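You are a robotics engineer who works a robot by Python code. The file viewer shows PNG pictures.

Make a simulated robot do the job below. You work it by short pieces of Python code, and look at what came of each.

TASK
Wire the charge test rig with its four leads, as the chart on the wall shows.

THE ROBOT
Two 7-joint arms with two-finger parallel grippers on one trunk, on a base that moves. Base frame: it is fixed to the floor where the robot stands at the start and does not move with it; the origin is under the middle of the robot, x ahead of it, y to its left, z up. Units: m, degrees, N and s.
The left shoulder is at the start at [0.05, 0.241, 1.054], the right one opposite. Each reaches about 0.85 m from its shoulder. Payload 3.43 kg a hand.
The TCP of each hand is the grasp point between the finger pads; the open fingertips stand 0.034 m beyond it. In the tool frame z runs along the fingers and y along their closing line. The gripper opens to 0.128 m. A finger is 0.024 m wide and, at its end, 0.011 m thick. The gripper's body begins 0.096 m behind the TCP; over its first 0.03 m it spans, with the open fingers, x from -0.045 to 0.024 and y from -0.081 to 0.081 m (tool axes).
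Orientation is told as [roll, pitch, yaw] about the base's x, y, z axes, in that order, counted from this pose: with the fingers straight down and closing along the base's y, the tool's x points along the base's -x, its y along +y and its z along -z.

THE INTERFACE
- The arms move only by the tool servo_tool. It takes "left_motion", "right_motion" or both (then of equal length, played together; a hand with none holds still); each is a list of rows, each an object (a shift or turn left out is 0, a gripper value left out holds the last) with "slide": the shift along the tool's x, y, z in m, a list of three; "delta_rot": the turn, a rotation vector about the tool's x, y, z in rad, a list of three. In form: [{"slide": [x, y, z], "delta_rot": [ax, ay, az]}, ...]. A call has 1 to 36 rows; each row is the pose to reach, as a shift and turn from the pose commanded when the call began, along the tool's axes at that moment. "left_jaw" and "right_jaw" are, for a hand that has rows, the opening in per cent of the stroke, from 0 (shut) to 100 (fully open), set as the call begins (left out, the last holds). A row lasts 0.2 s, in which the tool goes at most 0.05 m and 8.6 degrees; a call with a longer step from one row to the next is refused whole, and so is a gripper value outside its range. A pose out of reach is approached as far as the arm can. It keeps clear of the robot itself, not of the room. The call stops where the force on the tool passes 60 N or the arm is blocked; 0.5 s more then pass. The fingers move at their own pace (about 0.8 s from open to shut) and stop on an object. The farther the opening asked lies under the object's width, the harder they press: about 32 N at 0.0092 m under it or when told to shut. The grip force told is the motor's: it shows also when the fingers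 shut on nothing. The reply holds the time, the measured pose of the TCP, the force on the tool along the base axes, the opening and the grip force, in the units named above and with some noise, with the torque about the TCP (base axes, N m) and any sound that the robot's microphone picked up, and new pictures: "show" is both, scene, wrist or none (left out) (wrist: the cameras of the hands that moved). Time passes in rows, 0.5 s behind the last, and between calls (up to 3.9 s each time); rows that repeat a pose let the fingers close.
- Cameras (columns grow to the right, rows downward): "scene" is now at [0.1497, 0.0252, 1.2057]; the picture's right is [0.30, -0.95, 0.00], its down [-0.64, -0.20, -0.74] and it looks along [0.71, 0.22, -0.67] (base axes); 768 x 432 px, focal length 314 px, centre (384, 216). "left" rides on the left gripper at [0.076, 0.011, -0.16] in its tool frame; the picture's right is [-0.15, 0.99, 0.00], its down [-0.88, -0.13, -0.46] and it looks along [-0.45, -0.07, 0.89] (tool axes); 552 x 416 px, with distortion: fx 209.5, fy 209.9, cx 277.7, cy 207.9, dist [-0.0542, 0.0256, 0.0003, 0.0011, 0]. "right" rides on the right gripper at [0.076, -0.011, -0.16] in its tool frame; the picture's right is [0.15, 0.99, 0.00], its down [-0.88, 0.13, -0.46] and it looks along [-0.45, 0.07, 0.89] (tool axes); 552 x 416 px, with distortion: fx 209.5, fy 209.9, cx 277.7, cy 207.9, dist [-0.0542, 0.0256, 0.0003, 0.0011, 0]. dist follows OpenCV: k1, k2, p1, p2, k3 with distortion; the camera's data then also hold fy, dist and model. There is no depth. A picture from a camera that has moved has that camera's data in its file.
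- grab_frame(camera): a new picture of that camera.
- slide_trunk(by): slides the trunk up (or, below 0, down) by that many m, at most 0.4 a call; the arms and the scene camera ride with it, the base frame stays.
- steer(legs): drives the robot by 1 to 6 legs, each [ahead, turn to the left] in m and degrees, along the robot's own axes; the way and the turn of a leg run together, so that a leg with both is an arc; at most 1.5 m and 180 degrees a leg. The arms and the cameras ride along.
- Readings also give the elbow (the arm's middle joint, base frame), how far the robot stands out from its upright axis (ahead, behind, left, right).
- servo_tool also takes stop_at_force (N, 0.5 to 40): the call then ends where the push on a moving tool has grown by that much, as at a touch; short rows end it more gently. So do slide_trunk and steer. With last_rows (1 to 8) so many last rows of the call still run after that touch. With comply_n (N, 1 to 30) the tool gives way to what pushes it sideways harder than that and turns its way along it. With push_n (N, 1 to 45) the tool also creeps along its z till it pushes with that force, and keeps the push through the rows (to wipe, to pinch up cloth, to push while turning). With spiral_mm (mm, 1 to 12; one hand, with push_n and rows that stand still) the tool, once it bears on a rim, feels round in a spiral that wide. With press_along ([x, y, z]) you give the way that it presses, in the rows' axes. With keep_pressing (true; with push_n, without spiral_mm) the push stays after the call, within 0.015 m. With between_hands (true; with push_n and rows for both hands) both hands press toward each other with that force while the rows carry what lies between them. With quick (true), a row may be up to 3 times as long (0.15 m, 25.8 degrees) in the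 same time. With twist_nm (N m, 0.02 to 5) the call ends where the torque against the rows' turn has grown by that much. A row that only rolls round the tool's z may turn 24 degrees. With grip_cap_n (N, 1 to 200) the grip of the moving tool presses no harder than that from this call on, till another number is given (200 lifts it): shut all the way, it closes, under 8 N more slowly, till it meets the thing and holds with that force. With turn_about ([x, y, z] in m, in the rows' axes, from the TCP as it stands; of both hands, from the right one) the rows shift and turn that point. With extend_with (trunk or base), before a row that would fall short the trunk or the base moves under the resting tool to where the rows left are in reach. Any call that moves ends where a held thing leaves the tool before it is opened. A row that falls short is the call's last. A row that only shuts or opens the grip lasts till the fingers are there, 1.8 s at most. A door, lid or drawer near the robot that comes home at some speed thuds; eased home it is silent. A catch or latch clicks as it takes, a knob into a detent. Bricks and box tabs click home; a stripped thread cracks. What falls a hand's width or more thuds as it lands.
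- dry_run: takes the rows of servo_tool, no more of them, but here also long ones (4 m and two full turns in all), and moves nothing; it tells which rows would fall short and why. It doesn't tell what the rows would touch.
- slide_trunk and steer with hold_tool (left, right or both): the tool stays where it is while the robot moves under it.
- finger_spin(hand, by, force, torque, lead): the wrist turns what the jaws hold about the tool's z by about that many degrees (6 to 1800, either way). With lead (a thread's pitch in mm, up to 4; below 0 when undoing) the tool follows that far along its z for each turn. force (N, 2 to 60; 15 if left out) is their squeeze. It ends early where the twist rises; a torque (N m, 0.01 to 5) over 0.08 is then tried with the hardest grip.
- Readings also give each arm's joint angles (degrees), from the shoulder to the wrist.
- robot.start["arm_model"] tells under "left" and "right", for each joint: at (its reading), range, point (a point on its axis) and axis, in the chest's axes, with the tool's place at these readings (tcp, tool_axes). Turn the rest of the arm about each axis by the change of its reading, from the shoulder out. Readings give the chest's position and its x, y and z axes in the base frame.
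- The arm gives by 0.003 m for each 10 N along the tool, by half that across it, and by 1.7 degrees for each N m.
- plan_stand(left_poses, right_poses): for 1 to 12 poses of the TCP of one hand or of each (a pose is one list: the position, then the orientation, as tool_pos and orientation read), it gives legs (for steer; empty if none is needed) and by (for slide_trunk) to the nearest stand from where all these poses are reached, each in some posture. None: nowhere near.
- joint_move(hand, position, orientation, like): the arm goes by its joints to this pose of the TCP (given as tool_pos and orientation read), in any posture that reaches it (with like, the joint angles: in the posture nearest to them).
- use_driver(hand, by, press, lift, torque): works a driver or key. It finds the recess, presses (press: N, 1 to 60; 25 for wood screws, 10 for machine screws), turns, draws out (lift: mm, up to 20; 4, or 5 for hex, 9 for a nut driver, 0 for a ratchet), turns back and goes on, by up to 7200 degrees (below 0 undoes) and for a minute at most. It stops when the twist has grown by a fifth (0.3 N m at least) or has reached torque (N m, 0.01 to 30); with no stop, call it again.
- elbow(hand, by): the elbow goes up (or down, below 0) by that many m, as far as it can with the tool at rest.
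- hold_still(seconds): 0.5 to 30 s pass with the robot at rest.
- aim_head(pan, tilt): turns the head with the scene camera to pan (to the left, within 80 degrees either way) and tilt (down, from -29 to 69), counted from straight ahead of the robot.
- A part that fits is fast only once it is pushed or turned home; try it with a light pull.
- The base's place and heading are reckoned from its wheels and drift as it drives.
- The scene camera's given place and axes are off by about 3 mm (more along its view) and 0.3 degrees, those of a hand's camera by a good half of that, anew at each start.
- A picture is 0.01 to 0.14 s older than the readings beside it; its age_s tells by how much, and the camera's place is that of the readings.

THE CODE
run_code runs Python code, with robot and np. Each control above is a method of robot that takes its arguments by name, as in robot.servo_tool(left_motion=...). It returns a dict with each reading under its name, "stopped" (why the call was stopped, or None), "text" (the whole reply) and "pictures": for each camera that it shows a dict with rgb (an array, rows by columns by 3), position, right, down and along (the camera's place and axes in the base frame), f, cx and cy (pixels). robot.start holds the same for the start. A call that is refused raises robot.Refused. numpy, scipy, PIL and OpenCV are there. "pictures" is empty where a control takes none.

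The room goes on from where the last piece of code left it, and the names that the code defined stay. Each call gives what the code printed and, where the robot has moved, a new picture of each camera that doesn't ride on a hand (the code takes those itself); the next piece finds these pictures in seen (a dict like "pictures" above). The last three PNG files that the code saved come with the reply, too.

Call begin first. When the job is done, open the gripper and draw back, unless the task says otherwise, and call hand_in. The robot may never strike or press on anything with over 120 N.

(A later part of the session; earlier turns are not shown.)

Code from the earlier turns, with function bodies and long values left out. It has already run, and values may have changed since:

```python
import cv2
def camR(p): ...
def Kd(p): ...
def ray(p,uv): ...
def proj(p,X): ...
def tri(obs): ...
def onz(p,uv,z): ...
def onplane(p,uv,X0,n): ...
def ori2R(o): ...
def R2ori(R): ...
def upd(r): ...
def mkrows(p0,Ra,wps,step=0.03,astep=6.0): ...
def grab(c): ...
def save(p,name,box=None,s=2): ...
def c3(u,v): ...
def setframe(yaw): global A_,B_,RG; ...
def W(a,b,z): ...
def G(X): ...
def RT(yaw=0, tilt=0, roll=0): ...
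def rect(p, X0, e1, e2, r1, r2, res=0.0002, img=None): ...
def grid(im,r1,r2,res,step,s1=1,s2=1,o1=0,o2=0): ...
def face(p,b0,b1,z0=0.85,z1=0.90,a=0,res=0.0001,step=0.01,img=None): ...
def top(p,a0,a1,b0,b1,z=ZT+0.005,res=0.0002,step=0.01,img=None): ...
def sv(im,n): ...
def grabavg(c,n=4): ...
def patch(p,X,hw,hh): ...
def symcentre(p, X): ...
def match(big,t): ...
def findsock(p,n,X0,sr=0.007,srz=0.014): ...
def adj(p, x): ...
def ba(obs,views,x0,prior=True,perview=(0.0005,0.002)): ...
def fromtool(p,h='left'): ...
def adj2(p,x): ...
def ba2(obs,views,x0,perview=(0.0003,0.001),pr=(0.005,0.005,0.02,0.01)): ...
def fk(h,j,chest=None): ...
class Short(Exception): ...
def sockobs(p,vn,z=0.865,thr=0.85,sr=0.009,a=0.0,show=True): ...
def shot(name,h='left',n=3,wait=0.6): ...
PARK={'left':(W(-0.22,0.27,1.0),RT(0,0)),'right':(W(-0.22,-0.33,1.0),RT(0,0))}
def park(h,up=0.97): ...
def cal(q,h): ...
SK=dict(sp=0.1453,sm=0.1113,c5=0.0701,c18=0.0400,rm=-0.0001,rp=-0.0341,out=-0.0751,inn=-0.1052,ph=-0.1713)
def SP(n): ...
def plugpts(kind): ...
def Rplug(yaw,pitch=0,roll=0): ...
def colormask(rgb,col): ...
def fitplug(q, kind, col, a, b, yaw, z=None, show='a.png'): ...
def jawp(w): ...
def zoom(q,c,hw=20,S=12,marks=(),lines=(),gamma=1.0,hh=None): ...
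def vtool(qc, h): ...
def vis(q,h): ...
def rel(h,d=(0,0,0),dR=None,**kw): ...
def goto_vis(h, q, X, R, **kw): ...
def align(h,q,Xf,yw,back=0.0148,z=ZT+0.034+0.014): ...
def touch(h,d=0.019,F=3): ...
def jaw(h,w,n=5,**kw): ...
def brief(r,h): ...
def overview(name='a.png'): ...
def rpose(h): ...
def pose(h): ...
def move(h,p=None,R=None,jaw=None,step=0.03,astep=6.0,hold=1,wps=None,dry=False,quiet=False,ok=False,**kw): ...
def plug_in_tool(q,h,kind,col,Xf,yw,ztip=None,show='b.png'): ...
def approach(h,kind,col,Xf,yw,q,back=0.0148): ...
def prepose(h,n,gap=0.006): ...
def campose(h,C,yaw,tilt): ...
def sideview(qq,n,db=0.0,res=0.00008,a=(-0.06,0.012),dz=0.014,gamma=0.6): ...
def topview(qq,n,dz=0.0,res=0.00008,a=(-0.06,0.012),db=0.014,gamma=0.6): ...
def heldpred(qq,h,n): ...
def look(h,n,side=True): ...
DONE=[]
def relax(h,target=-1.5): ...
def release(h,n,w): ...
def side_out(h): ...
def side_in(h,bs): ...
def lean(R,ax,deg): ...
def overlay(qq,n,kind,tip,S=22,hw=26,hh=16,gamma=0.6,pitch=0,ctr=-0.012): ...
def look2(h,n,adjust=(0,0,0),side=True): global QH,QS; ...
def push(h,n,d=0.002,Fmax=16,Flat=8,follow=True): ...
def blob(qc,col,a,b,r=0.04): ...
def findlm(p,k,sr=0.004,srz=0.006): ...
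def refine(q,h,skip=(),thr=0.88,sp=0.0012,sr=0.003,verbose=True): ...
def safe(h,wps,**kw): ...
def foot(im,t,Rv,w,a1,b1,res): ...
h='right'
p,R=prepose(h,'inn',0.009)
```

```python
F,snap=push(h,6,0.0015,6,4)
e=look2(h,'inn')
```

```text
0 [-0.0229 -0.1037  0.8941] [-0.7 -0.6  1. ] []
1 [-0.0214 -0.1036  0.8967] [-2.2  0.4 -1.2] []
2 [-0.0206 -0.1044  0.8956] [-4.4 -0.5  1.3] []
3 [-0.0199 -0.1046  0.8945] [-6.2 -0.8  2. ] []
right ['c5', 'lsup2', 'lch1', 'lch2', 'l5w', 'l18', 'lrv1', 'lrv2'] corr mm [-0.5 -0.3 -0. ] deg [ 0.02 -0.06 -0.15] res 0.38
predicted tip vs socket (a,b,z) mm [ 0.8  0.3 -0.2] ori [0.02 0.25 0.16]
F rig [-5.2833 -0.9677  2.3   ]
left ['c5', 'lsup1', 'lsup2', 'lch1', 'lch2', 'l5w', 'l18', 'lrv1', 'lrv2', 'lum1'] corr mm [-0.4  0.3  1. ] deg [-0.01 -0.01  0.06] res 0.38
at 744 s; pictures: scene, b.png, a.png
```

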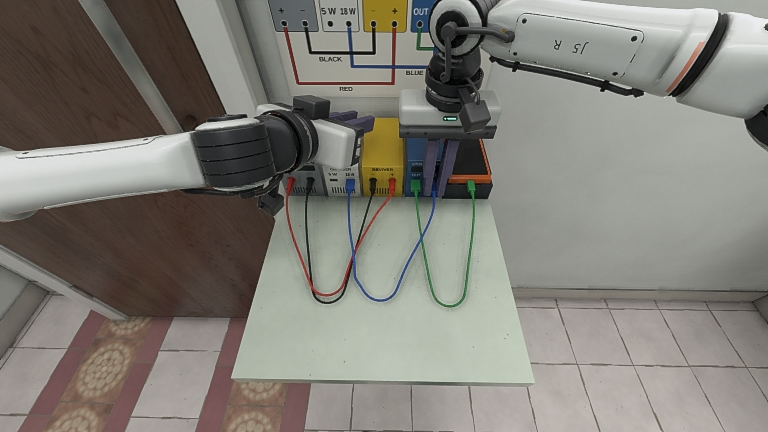

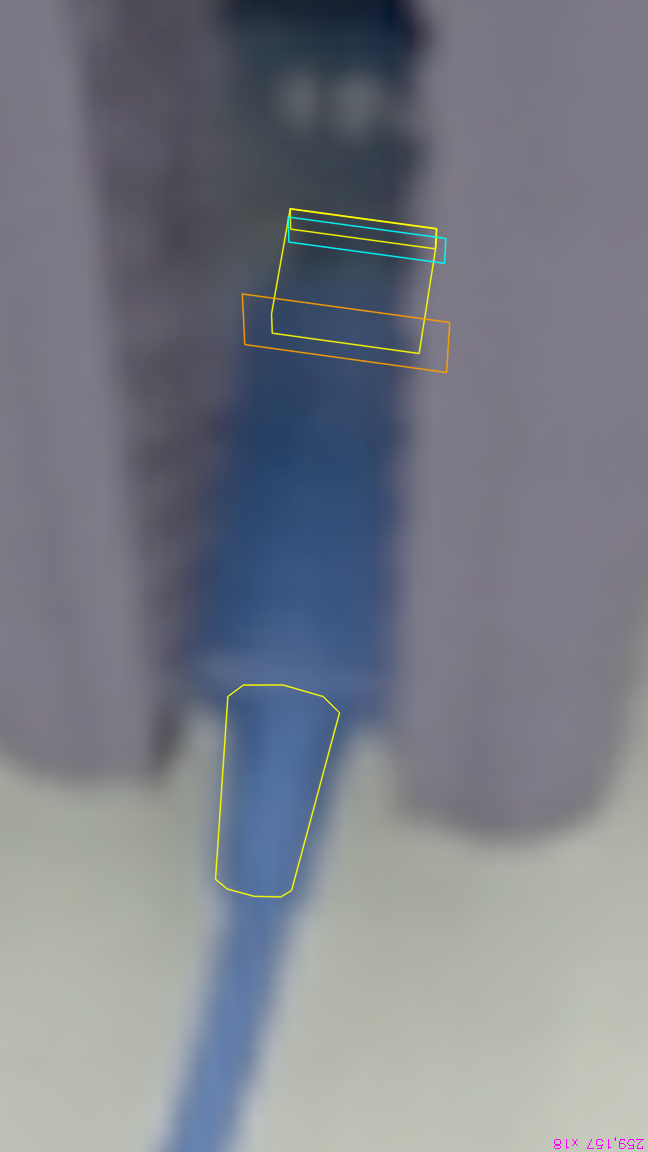

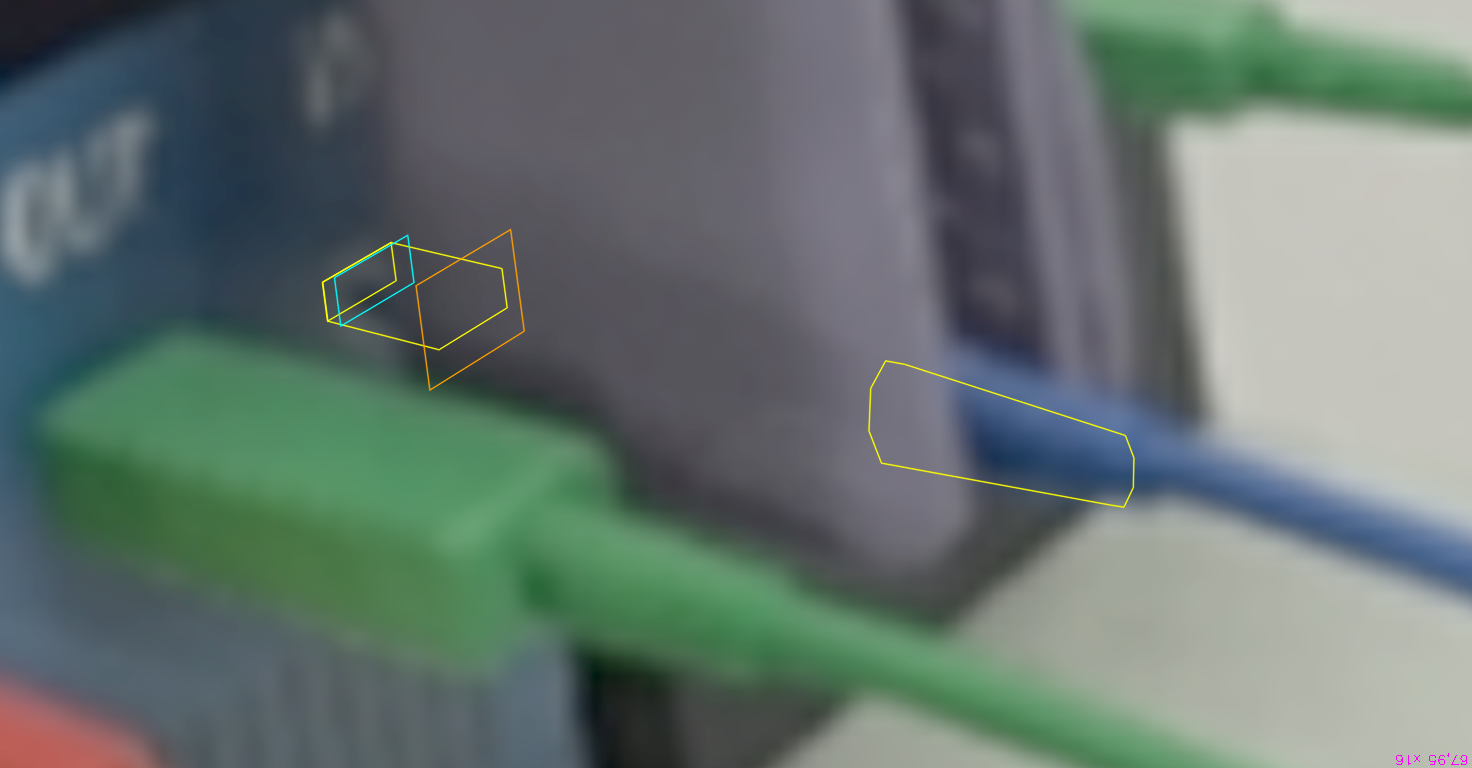

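```python
F,snap=push(h,9,0.0012,14,6)
e=look2(h,'inn')
```

```text
0 [-0.0195 -0.1045  0.8945] [-5.8 -0.6  2.7] []
1 [-0.0198 -0.105   0.8955] [-8.1 -0.1  1.1] []
2 [-0.0196 -0.105   0.8955] [-7.9 -0.4  1.1] []
3 [-0.0174 -0.103   0.8955] [-11.1  -0.8   2.2] []
4 [-0.0148 -0.1035  0.8952] [-7.5  0.1  1.2] ['heard: snap']
5 [-0.0146 -0.1036  0.8953] [-10.    0.2   1.8] []
6 [-0.0145 -0.1035  0.8953] [-12.8   0.9   1.1] []
7 [-0.0144 -0.1035  0.8954] [-14.8   1.2   0.6] []
right ['c5', 'lsup2', 'lch1', 'lch2', 'l5w', 'l18', 'lrv1', 'lrv2'] corr mm [-0.9 -0.2 -0.3] deg [ 0.08  0.02 -0.1 ] res 0.44
predicted tip vs socket (a,b,z) mm [ 6.   0.7 -0.4] ori [0.05 1.05 0.42]
F rig [-15.1122   0.5198   0.7   ]
left ['c5', 'lsup1', 'lsup2', 'lch1', 'lch2', 'l5w', 'l18', 'lrv1', 'lrv2'] corr mm [-0.7 -0.1  1.8] deg [0.05 0.14 0.08] res 0.24
at 755 s; pictures: scene, b.png, a.png
```

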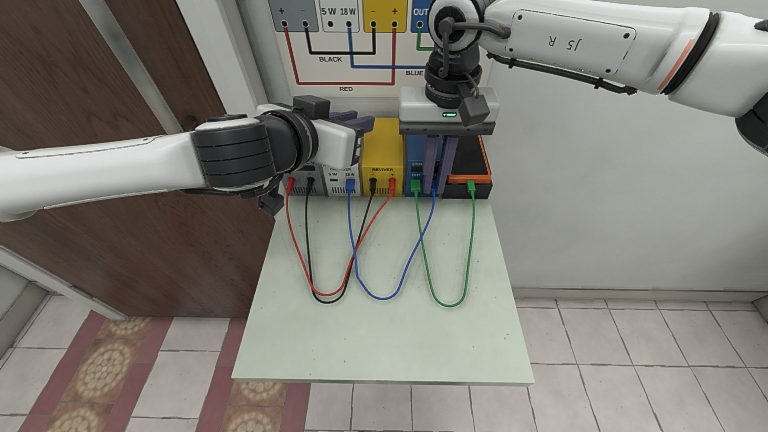

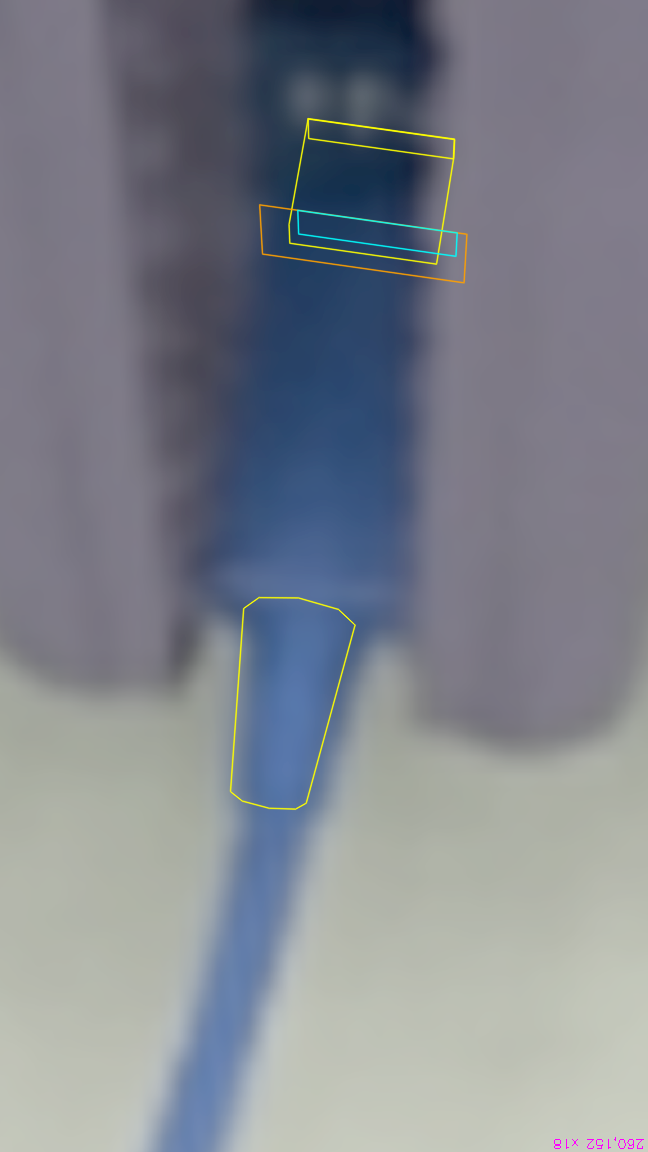

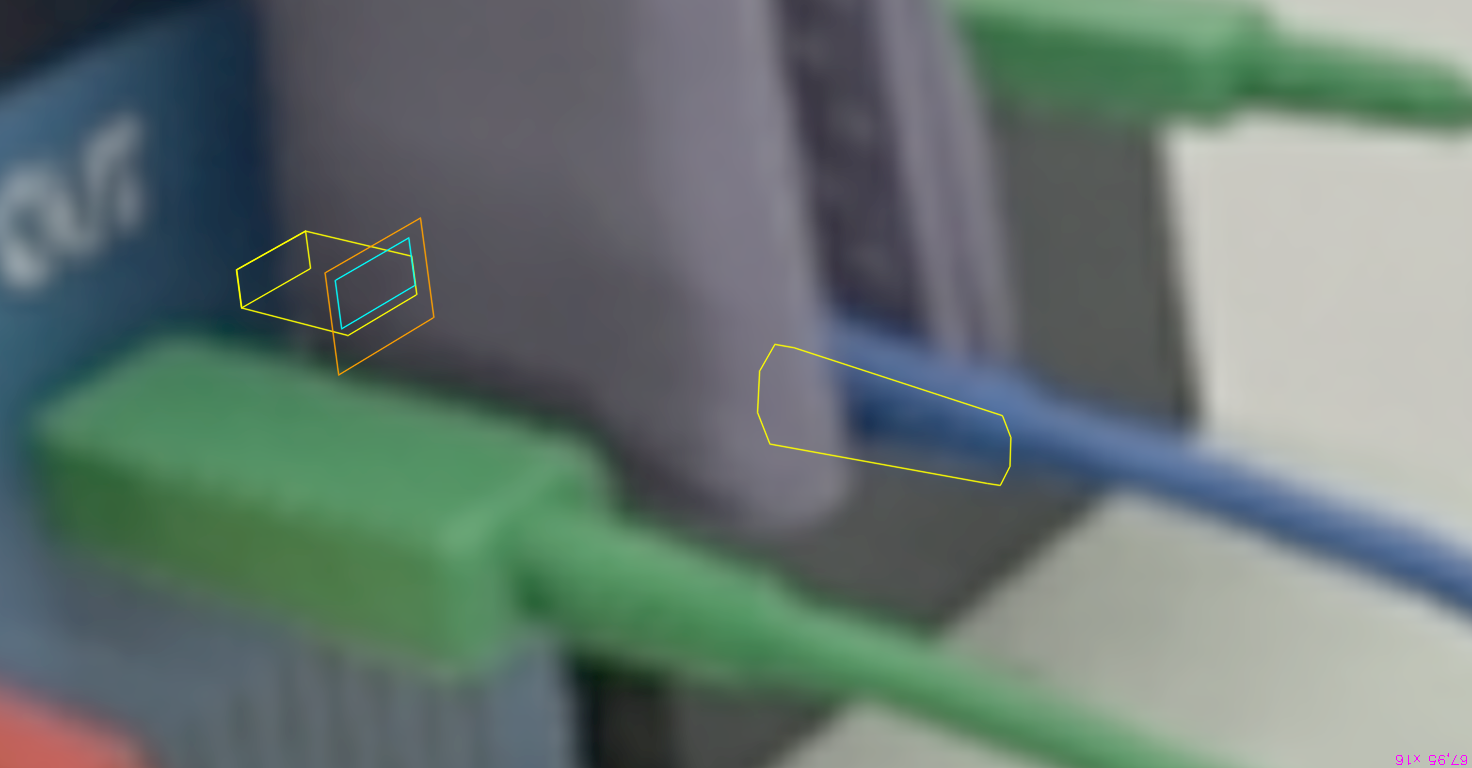

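```python
release(h,'inn',0.0155)
rel(h,(-0.02,-0.02,0.04))
QS=refine(shot('tmp2','left',n=4),'left',skip=DONE)
sv(np.ascontiguousarray(overlay(QS,'inn','C',(0.0066,0,0),S=12,hw=56,hh=30,ctr=-0.02)),'c.png')
sv(cv2.resize(QS['rgb'][::-1,::-1],None,fx=2,fy=2,interpolation=cv2.INTER_CUBIC),'a.png')
```

```text
relax [-4.9  0.1  0.1] [-6.5  0.1  0.3]
relax [-1.8  0.   0. ] [-2.9 -0.  -0.8]
t 759.0 right G [-0.0159 -0.1044  0.8953] ori [0.2, 0.1, 14.0] F [0.0, 0.1, -0.6] T [0.0, 0.0, -0.03] w 0.0161 gf 0.1
   > stops so far: 1, the hardest at 68 N
t 761.0 right G [-0.0179 -0.1054  0.9252] ori [0.2, 0.1, 14.0] F [0.1, -0.7, -0.4] T [-0.03, -0.02, 0.0] w 0.0161 gf 0.0
   > stops so far: 1, the hardest at 68 N
t 761.9 right G [-0.0371 -0.1251  0.9652] ori [0.2, 0.0, 14.0] F [0.2, 0.0, 0.1] T [-0.01, -0.01, 0.0] w 0.0161 gf 0.0
   > stops so far: 1, the hardest at 68 N
left ['c5', 'lsup1', 'lsup2', 'lch1', 'lch2', 'l5w', 'l18', 'lrv1', 'lrv2', 'lout', 'lin', 'lum1', 'lum2'] corr mm [0.1 0.5 1.1] deg [0.02 0.05 0.05] res 0.4
at 763 s; pictures: scene, c.png, a.png
```

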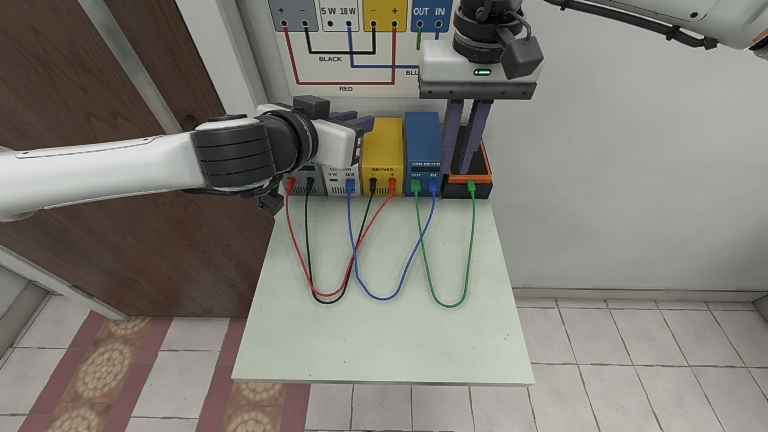

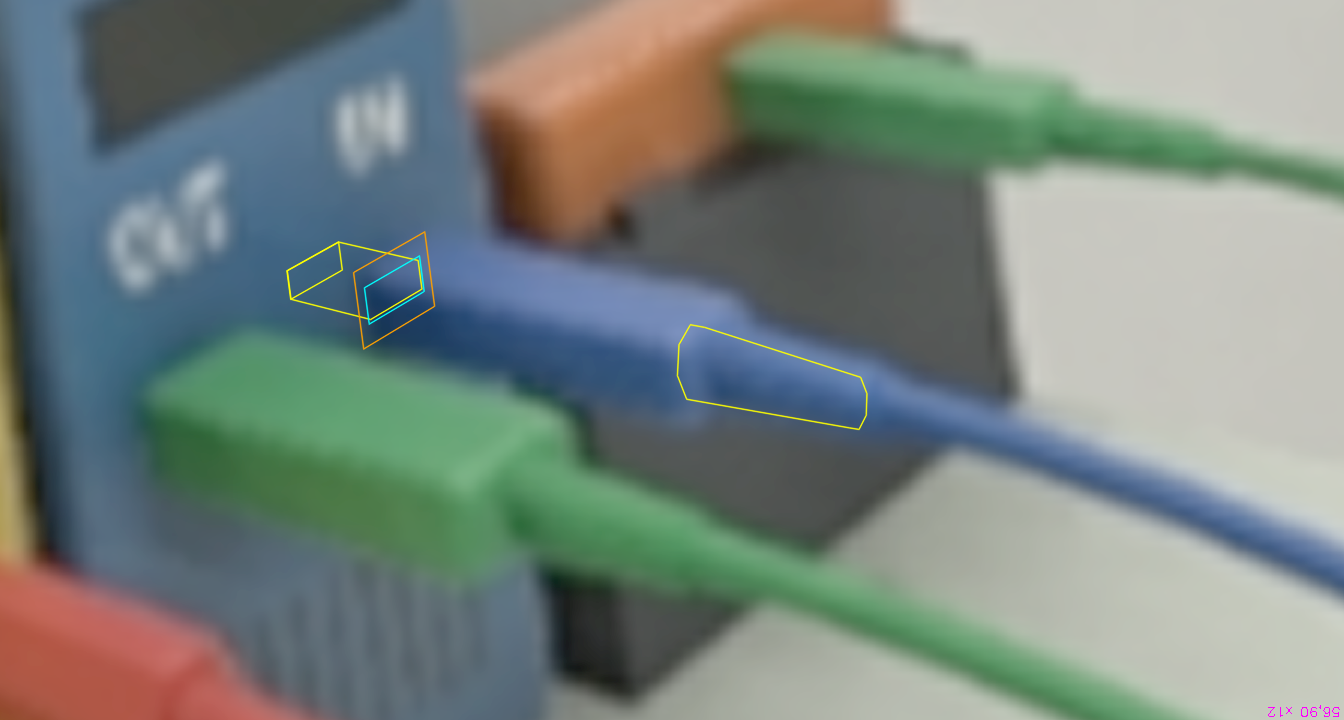

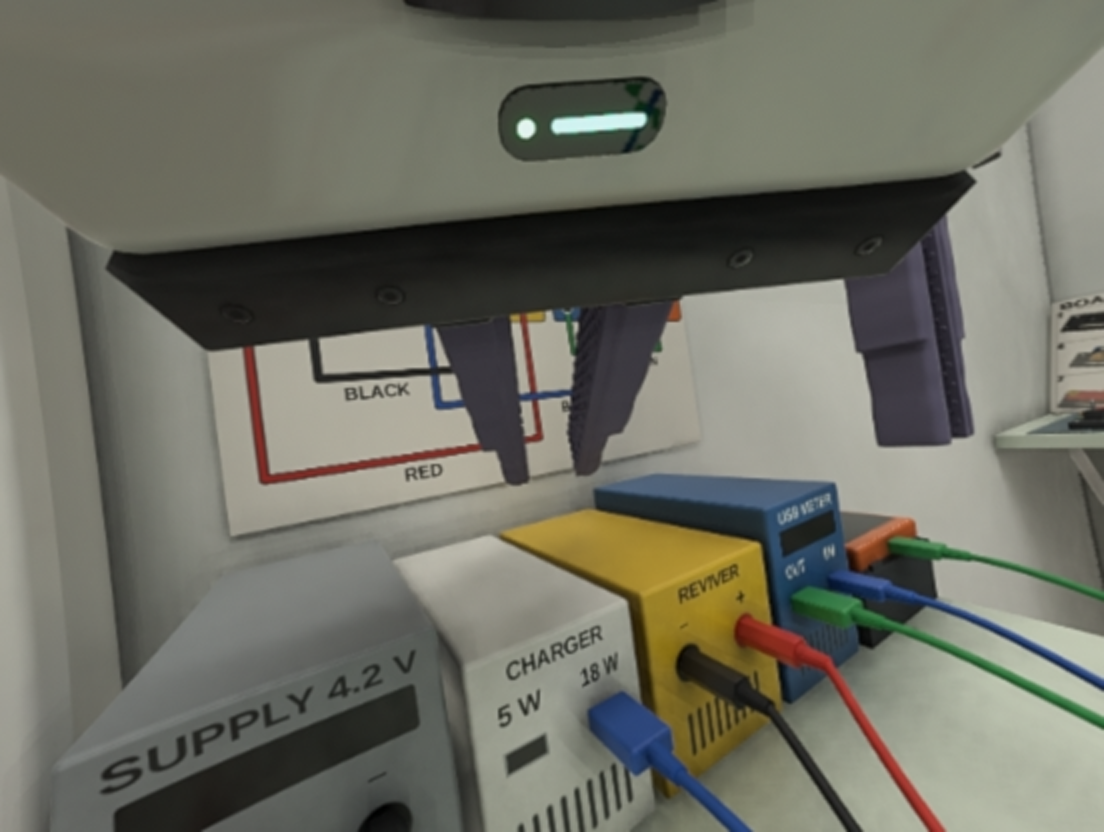

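```python
p,R=pose('right')
safe('right',[(W(-0.09,-0.18,1.0),R),PARK['right']],jaw=100)
safe('left',[(W(-0.07,0.07,0.99),RT(-25,62))],step=0.008,stop_at_force=5)
q=shot('tmp2','left',n=4)
sv(cv2.resize(q['rgb'][::-1,::-1][150:416,40:500],None,fx=3,fy=3,interpolation=cv2.INTER_CUBIC),'a.png')
safe('left',[(W(-0.17,0.14,1.01),RT(-10,25)),PARK['left']],step=0.025,astep=6)
r=upd(robot.servo_tool(left_motion=[{'slide':[0,0,0]}]*5,left_jaw=100.0));brief(r,'left')
q=grabavg('scene',3)
sv(cv2.resize(q['rgb'][0:330,240:540],None,fx=4,fy=4,interpolation=cv2.INTER_CUBIC),'b.png')
```

```text
every row is in reach
t 765.1 right G [-0.2272 -0.3287  0.9992] ori [0.1, -0.4, 13.3] F [-0.7, 0.4, -0.5] T [-0.07, 0.04, 0.02] w 0.1277 gf 0.1
   > stops so far: 1, the hardest at 68 N
every row is in reach
t 770.0 left G [-0.0704  0.0704  0.9914] ori [-0.1, -62.3, -10.9] F [0.0, -0.4, 0.7] T [-0.01, 0.0, -0.03] w 0.0211 gf 0.1
   > stops so far: 1, the hardest at 68 N
every row is in reach
t 773.7 left G [-0.2225  0.2707  0.9997] ori [-0.3, -0.2, 13.8] F [-0.2, 0.3, -1.0] T [-0.02, 0.0, -0.05] w 0.0211 gf 0.1
   > stops so far: 1, the hardest at 68 N
t 775.8 left G [-0.2225  0.2709  0.9996] ori [-0.2, -0.2, 13.8] F [-0.4, -0.4, -0.2] T [0.0, 0.0, 0.0] w 0.1279 gf 0.2
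   > stops so far: 1, the hardest at 68 N
at 776 s; pictures: scene, a.png, b.png
```

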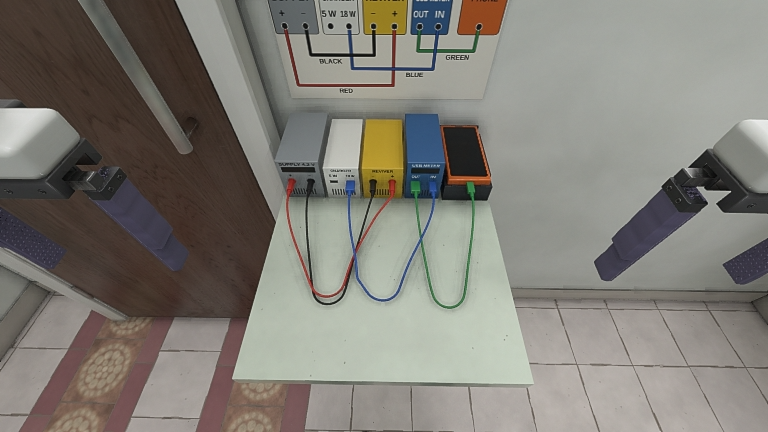

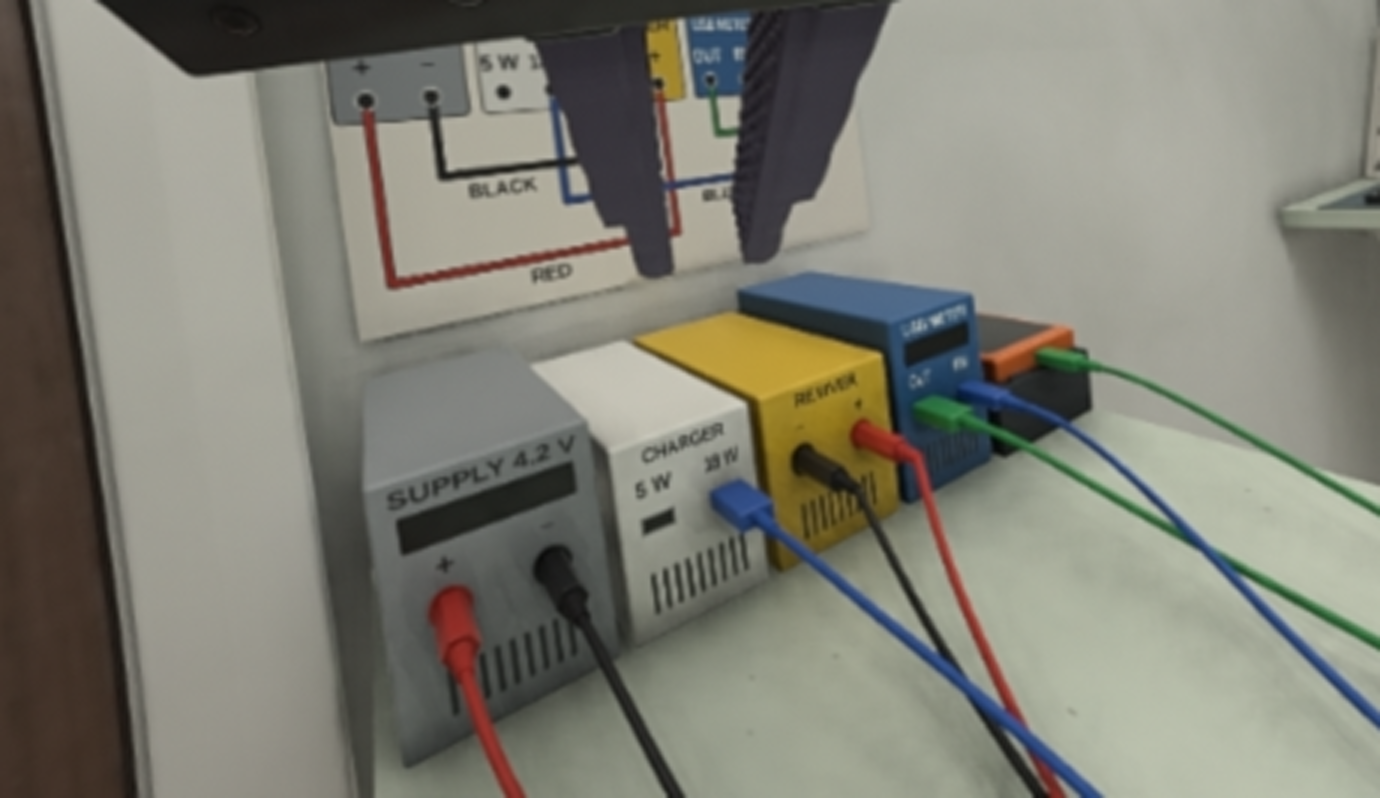

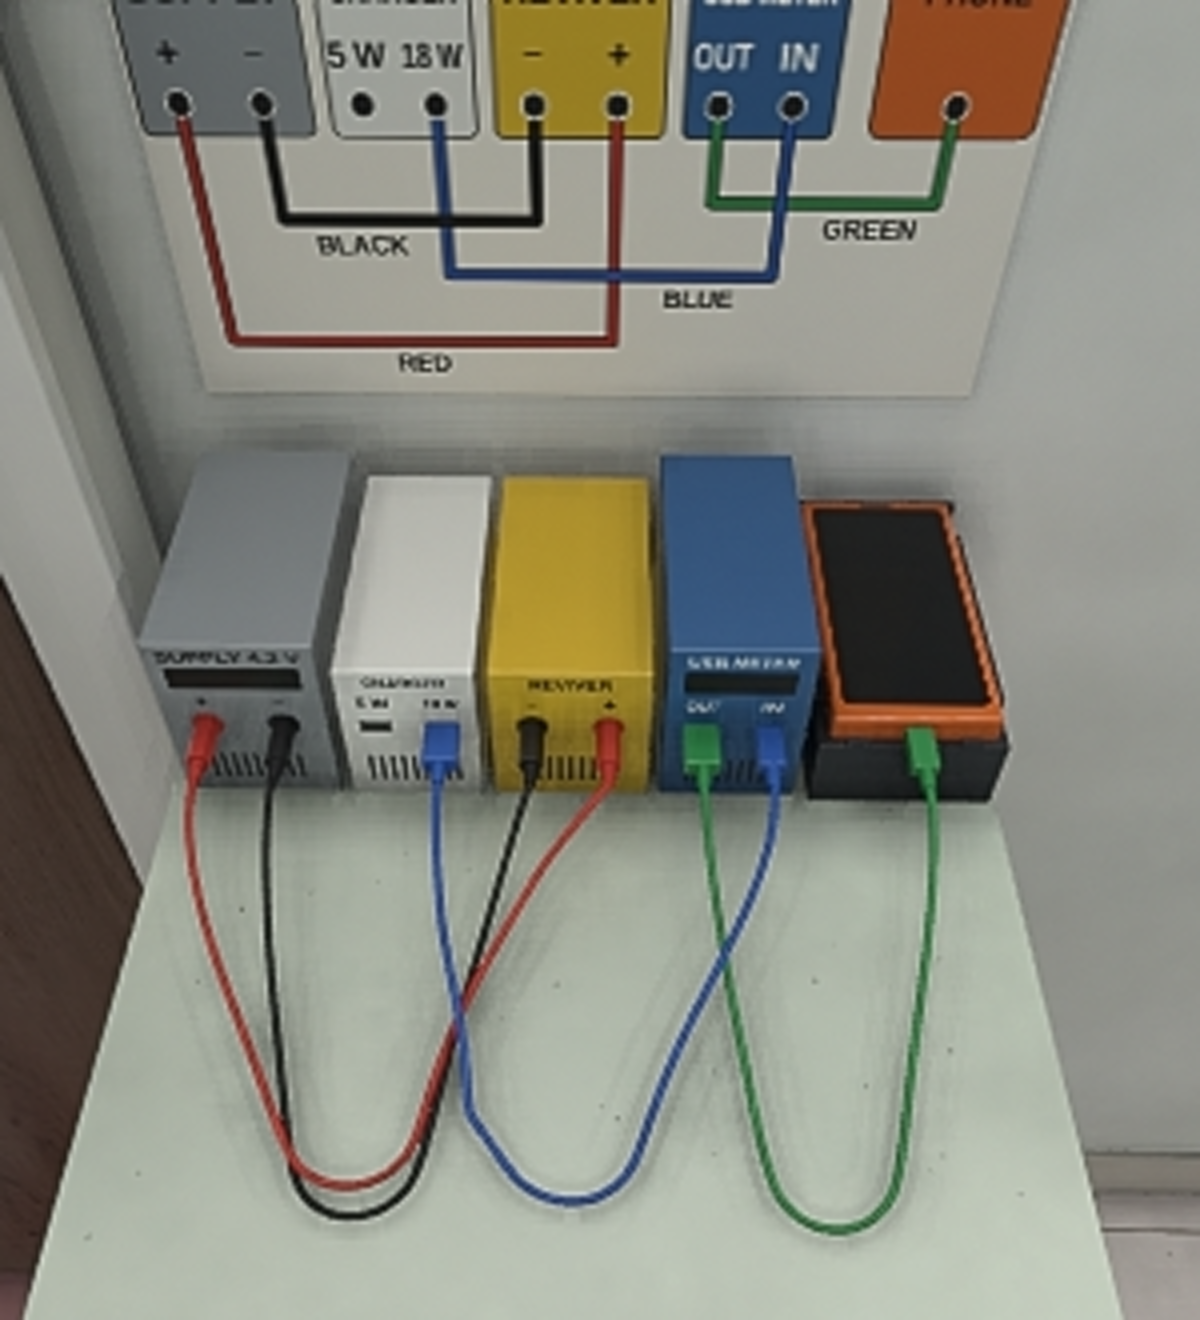

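```python
r=robot.hold_still(seconds=5); print(r.get('heard'), r['head pan, tilt'])
pan,tilt=r['head pan, tilt']
r=robot.aim_head(pan=pan,tilt=tilt-16)
im=r['pictures']['scene']['rgb']
sv(cv2.resize(im[0:420,230:550],None,fx=3,fy=3,interpolation=cv2.INTER_CUBIC),'a.png')
```

```text
None [-0.1, 52.0]
at 782 s; pictures: scene, a.png
```

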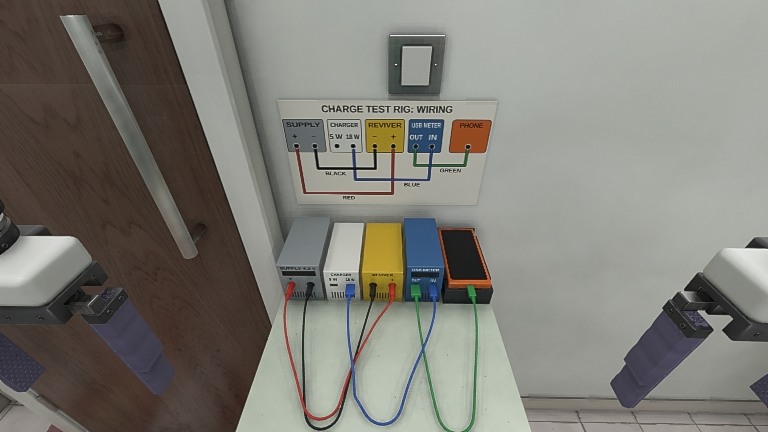

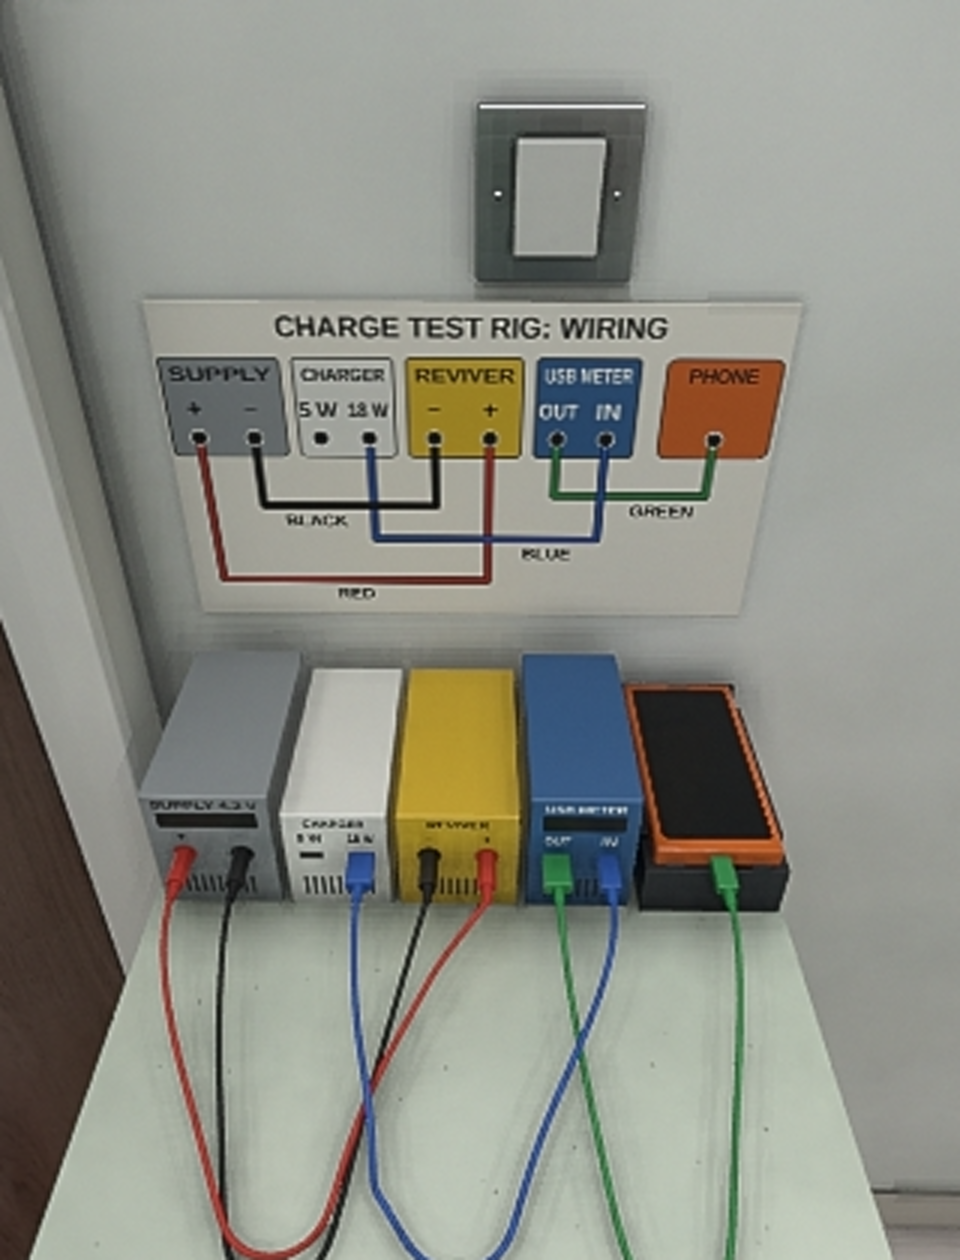

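Request:
hand_in()

```text
Handed in.
```

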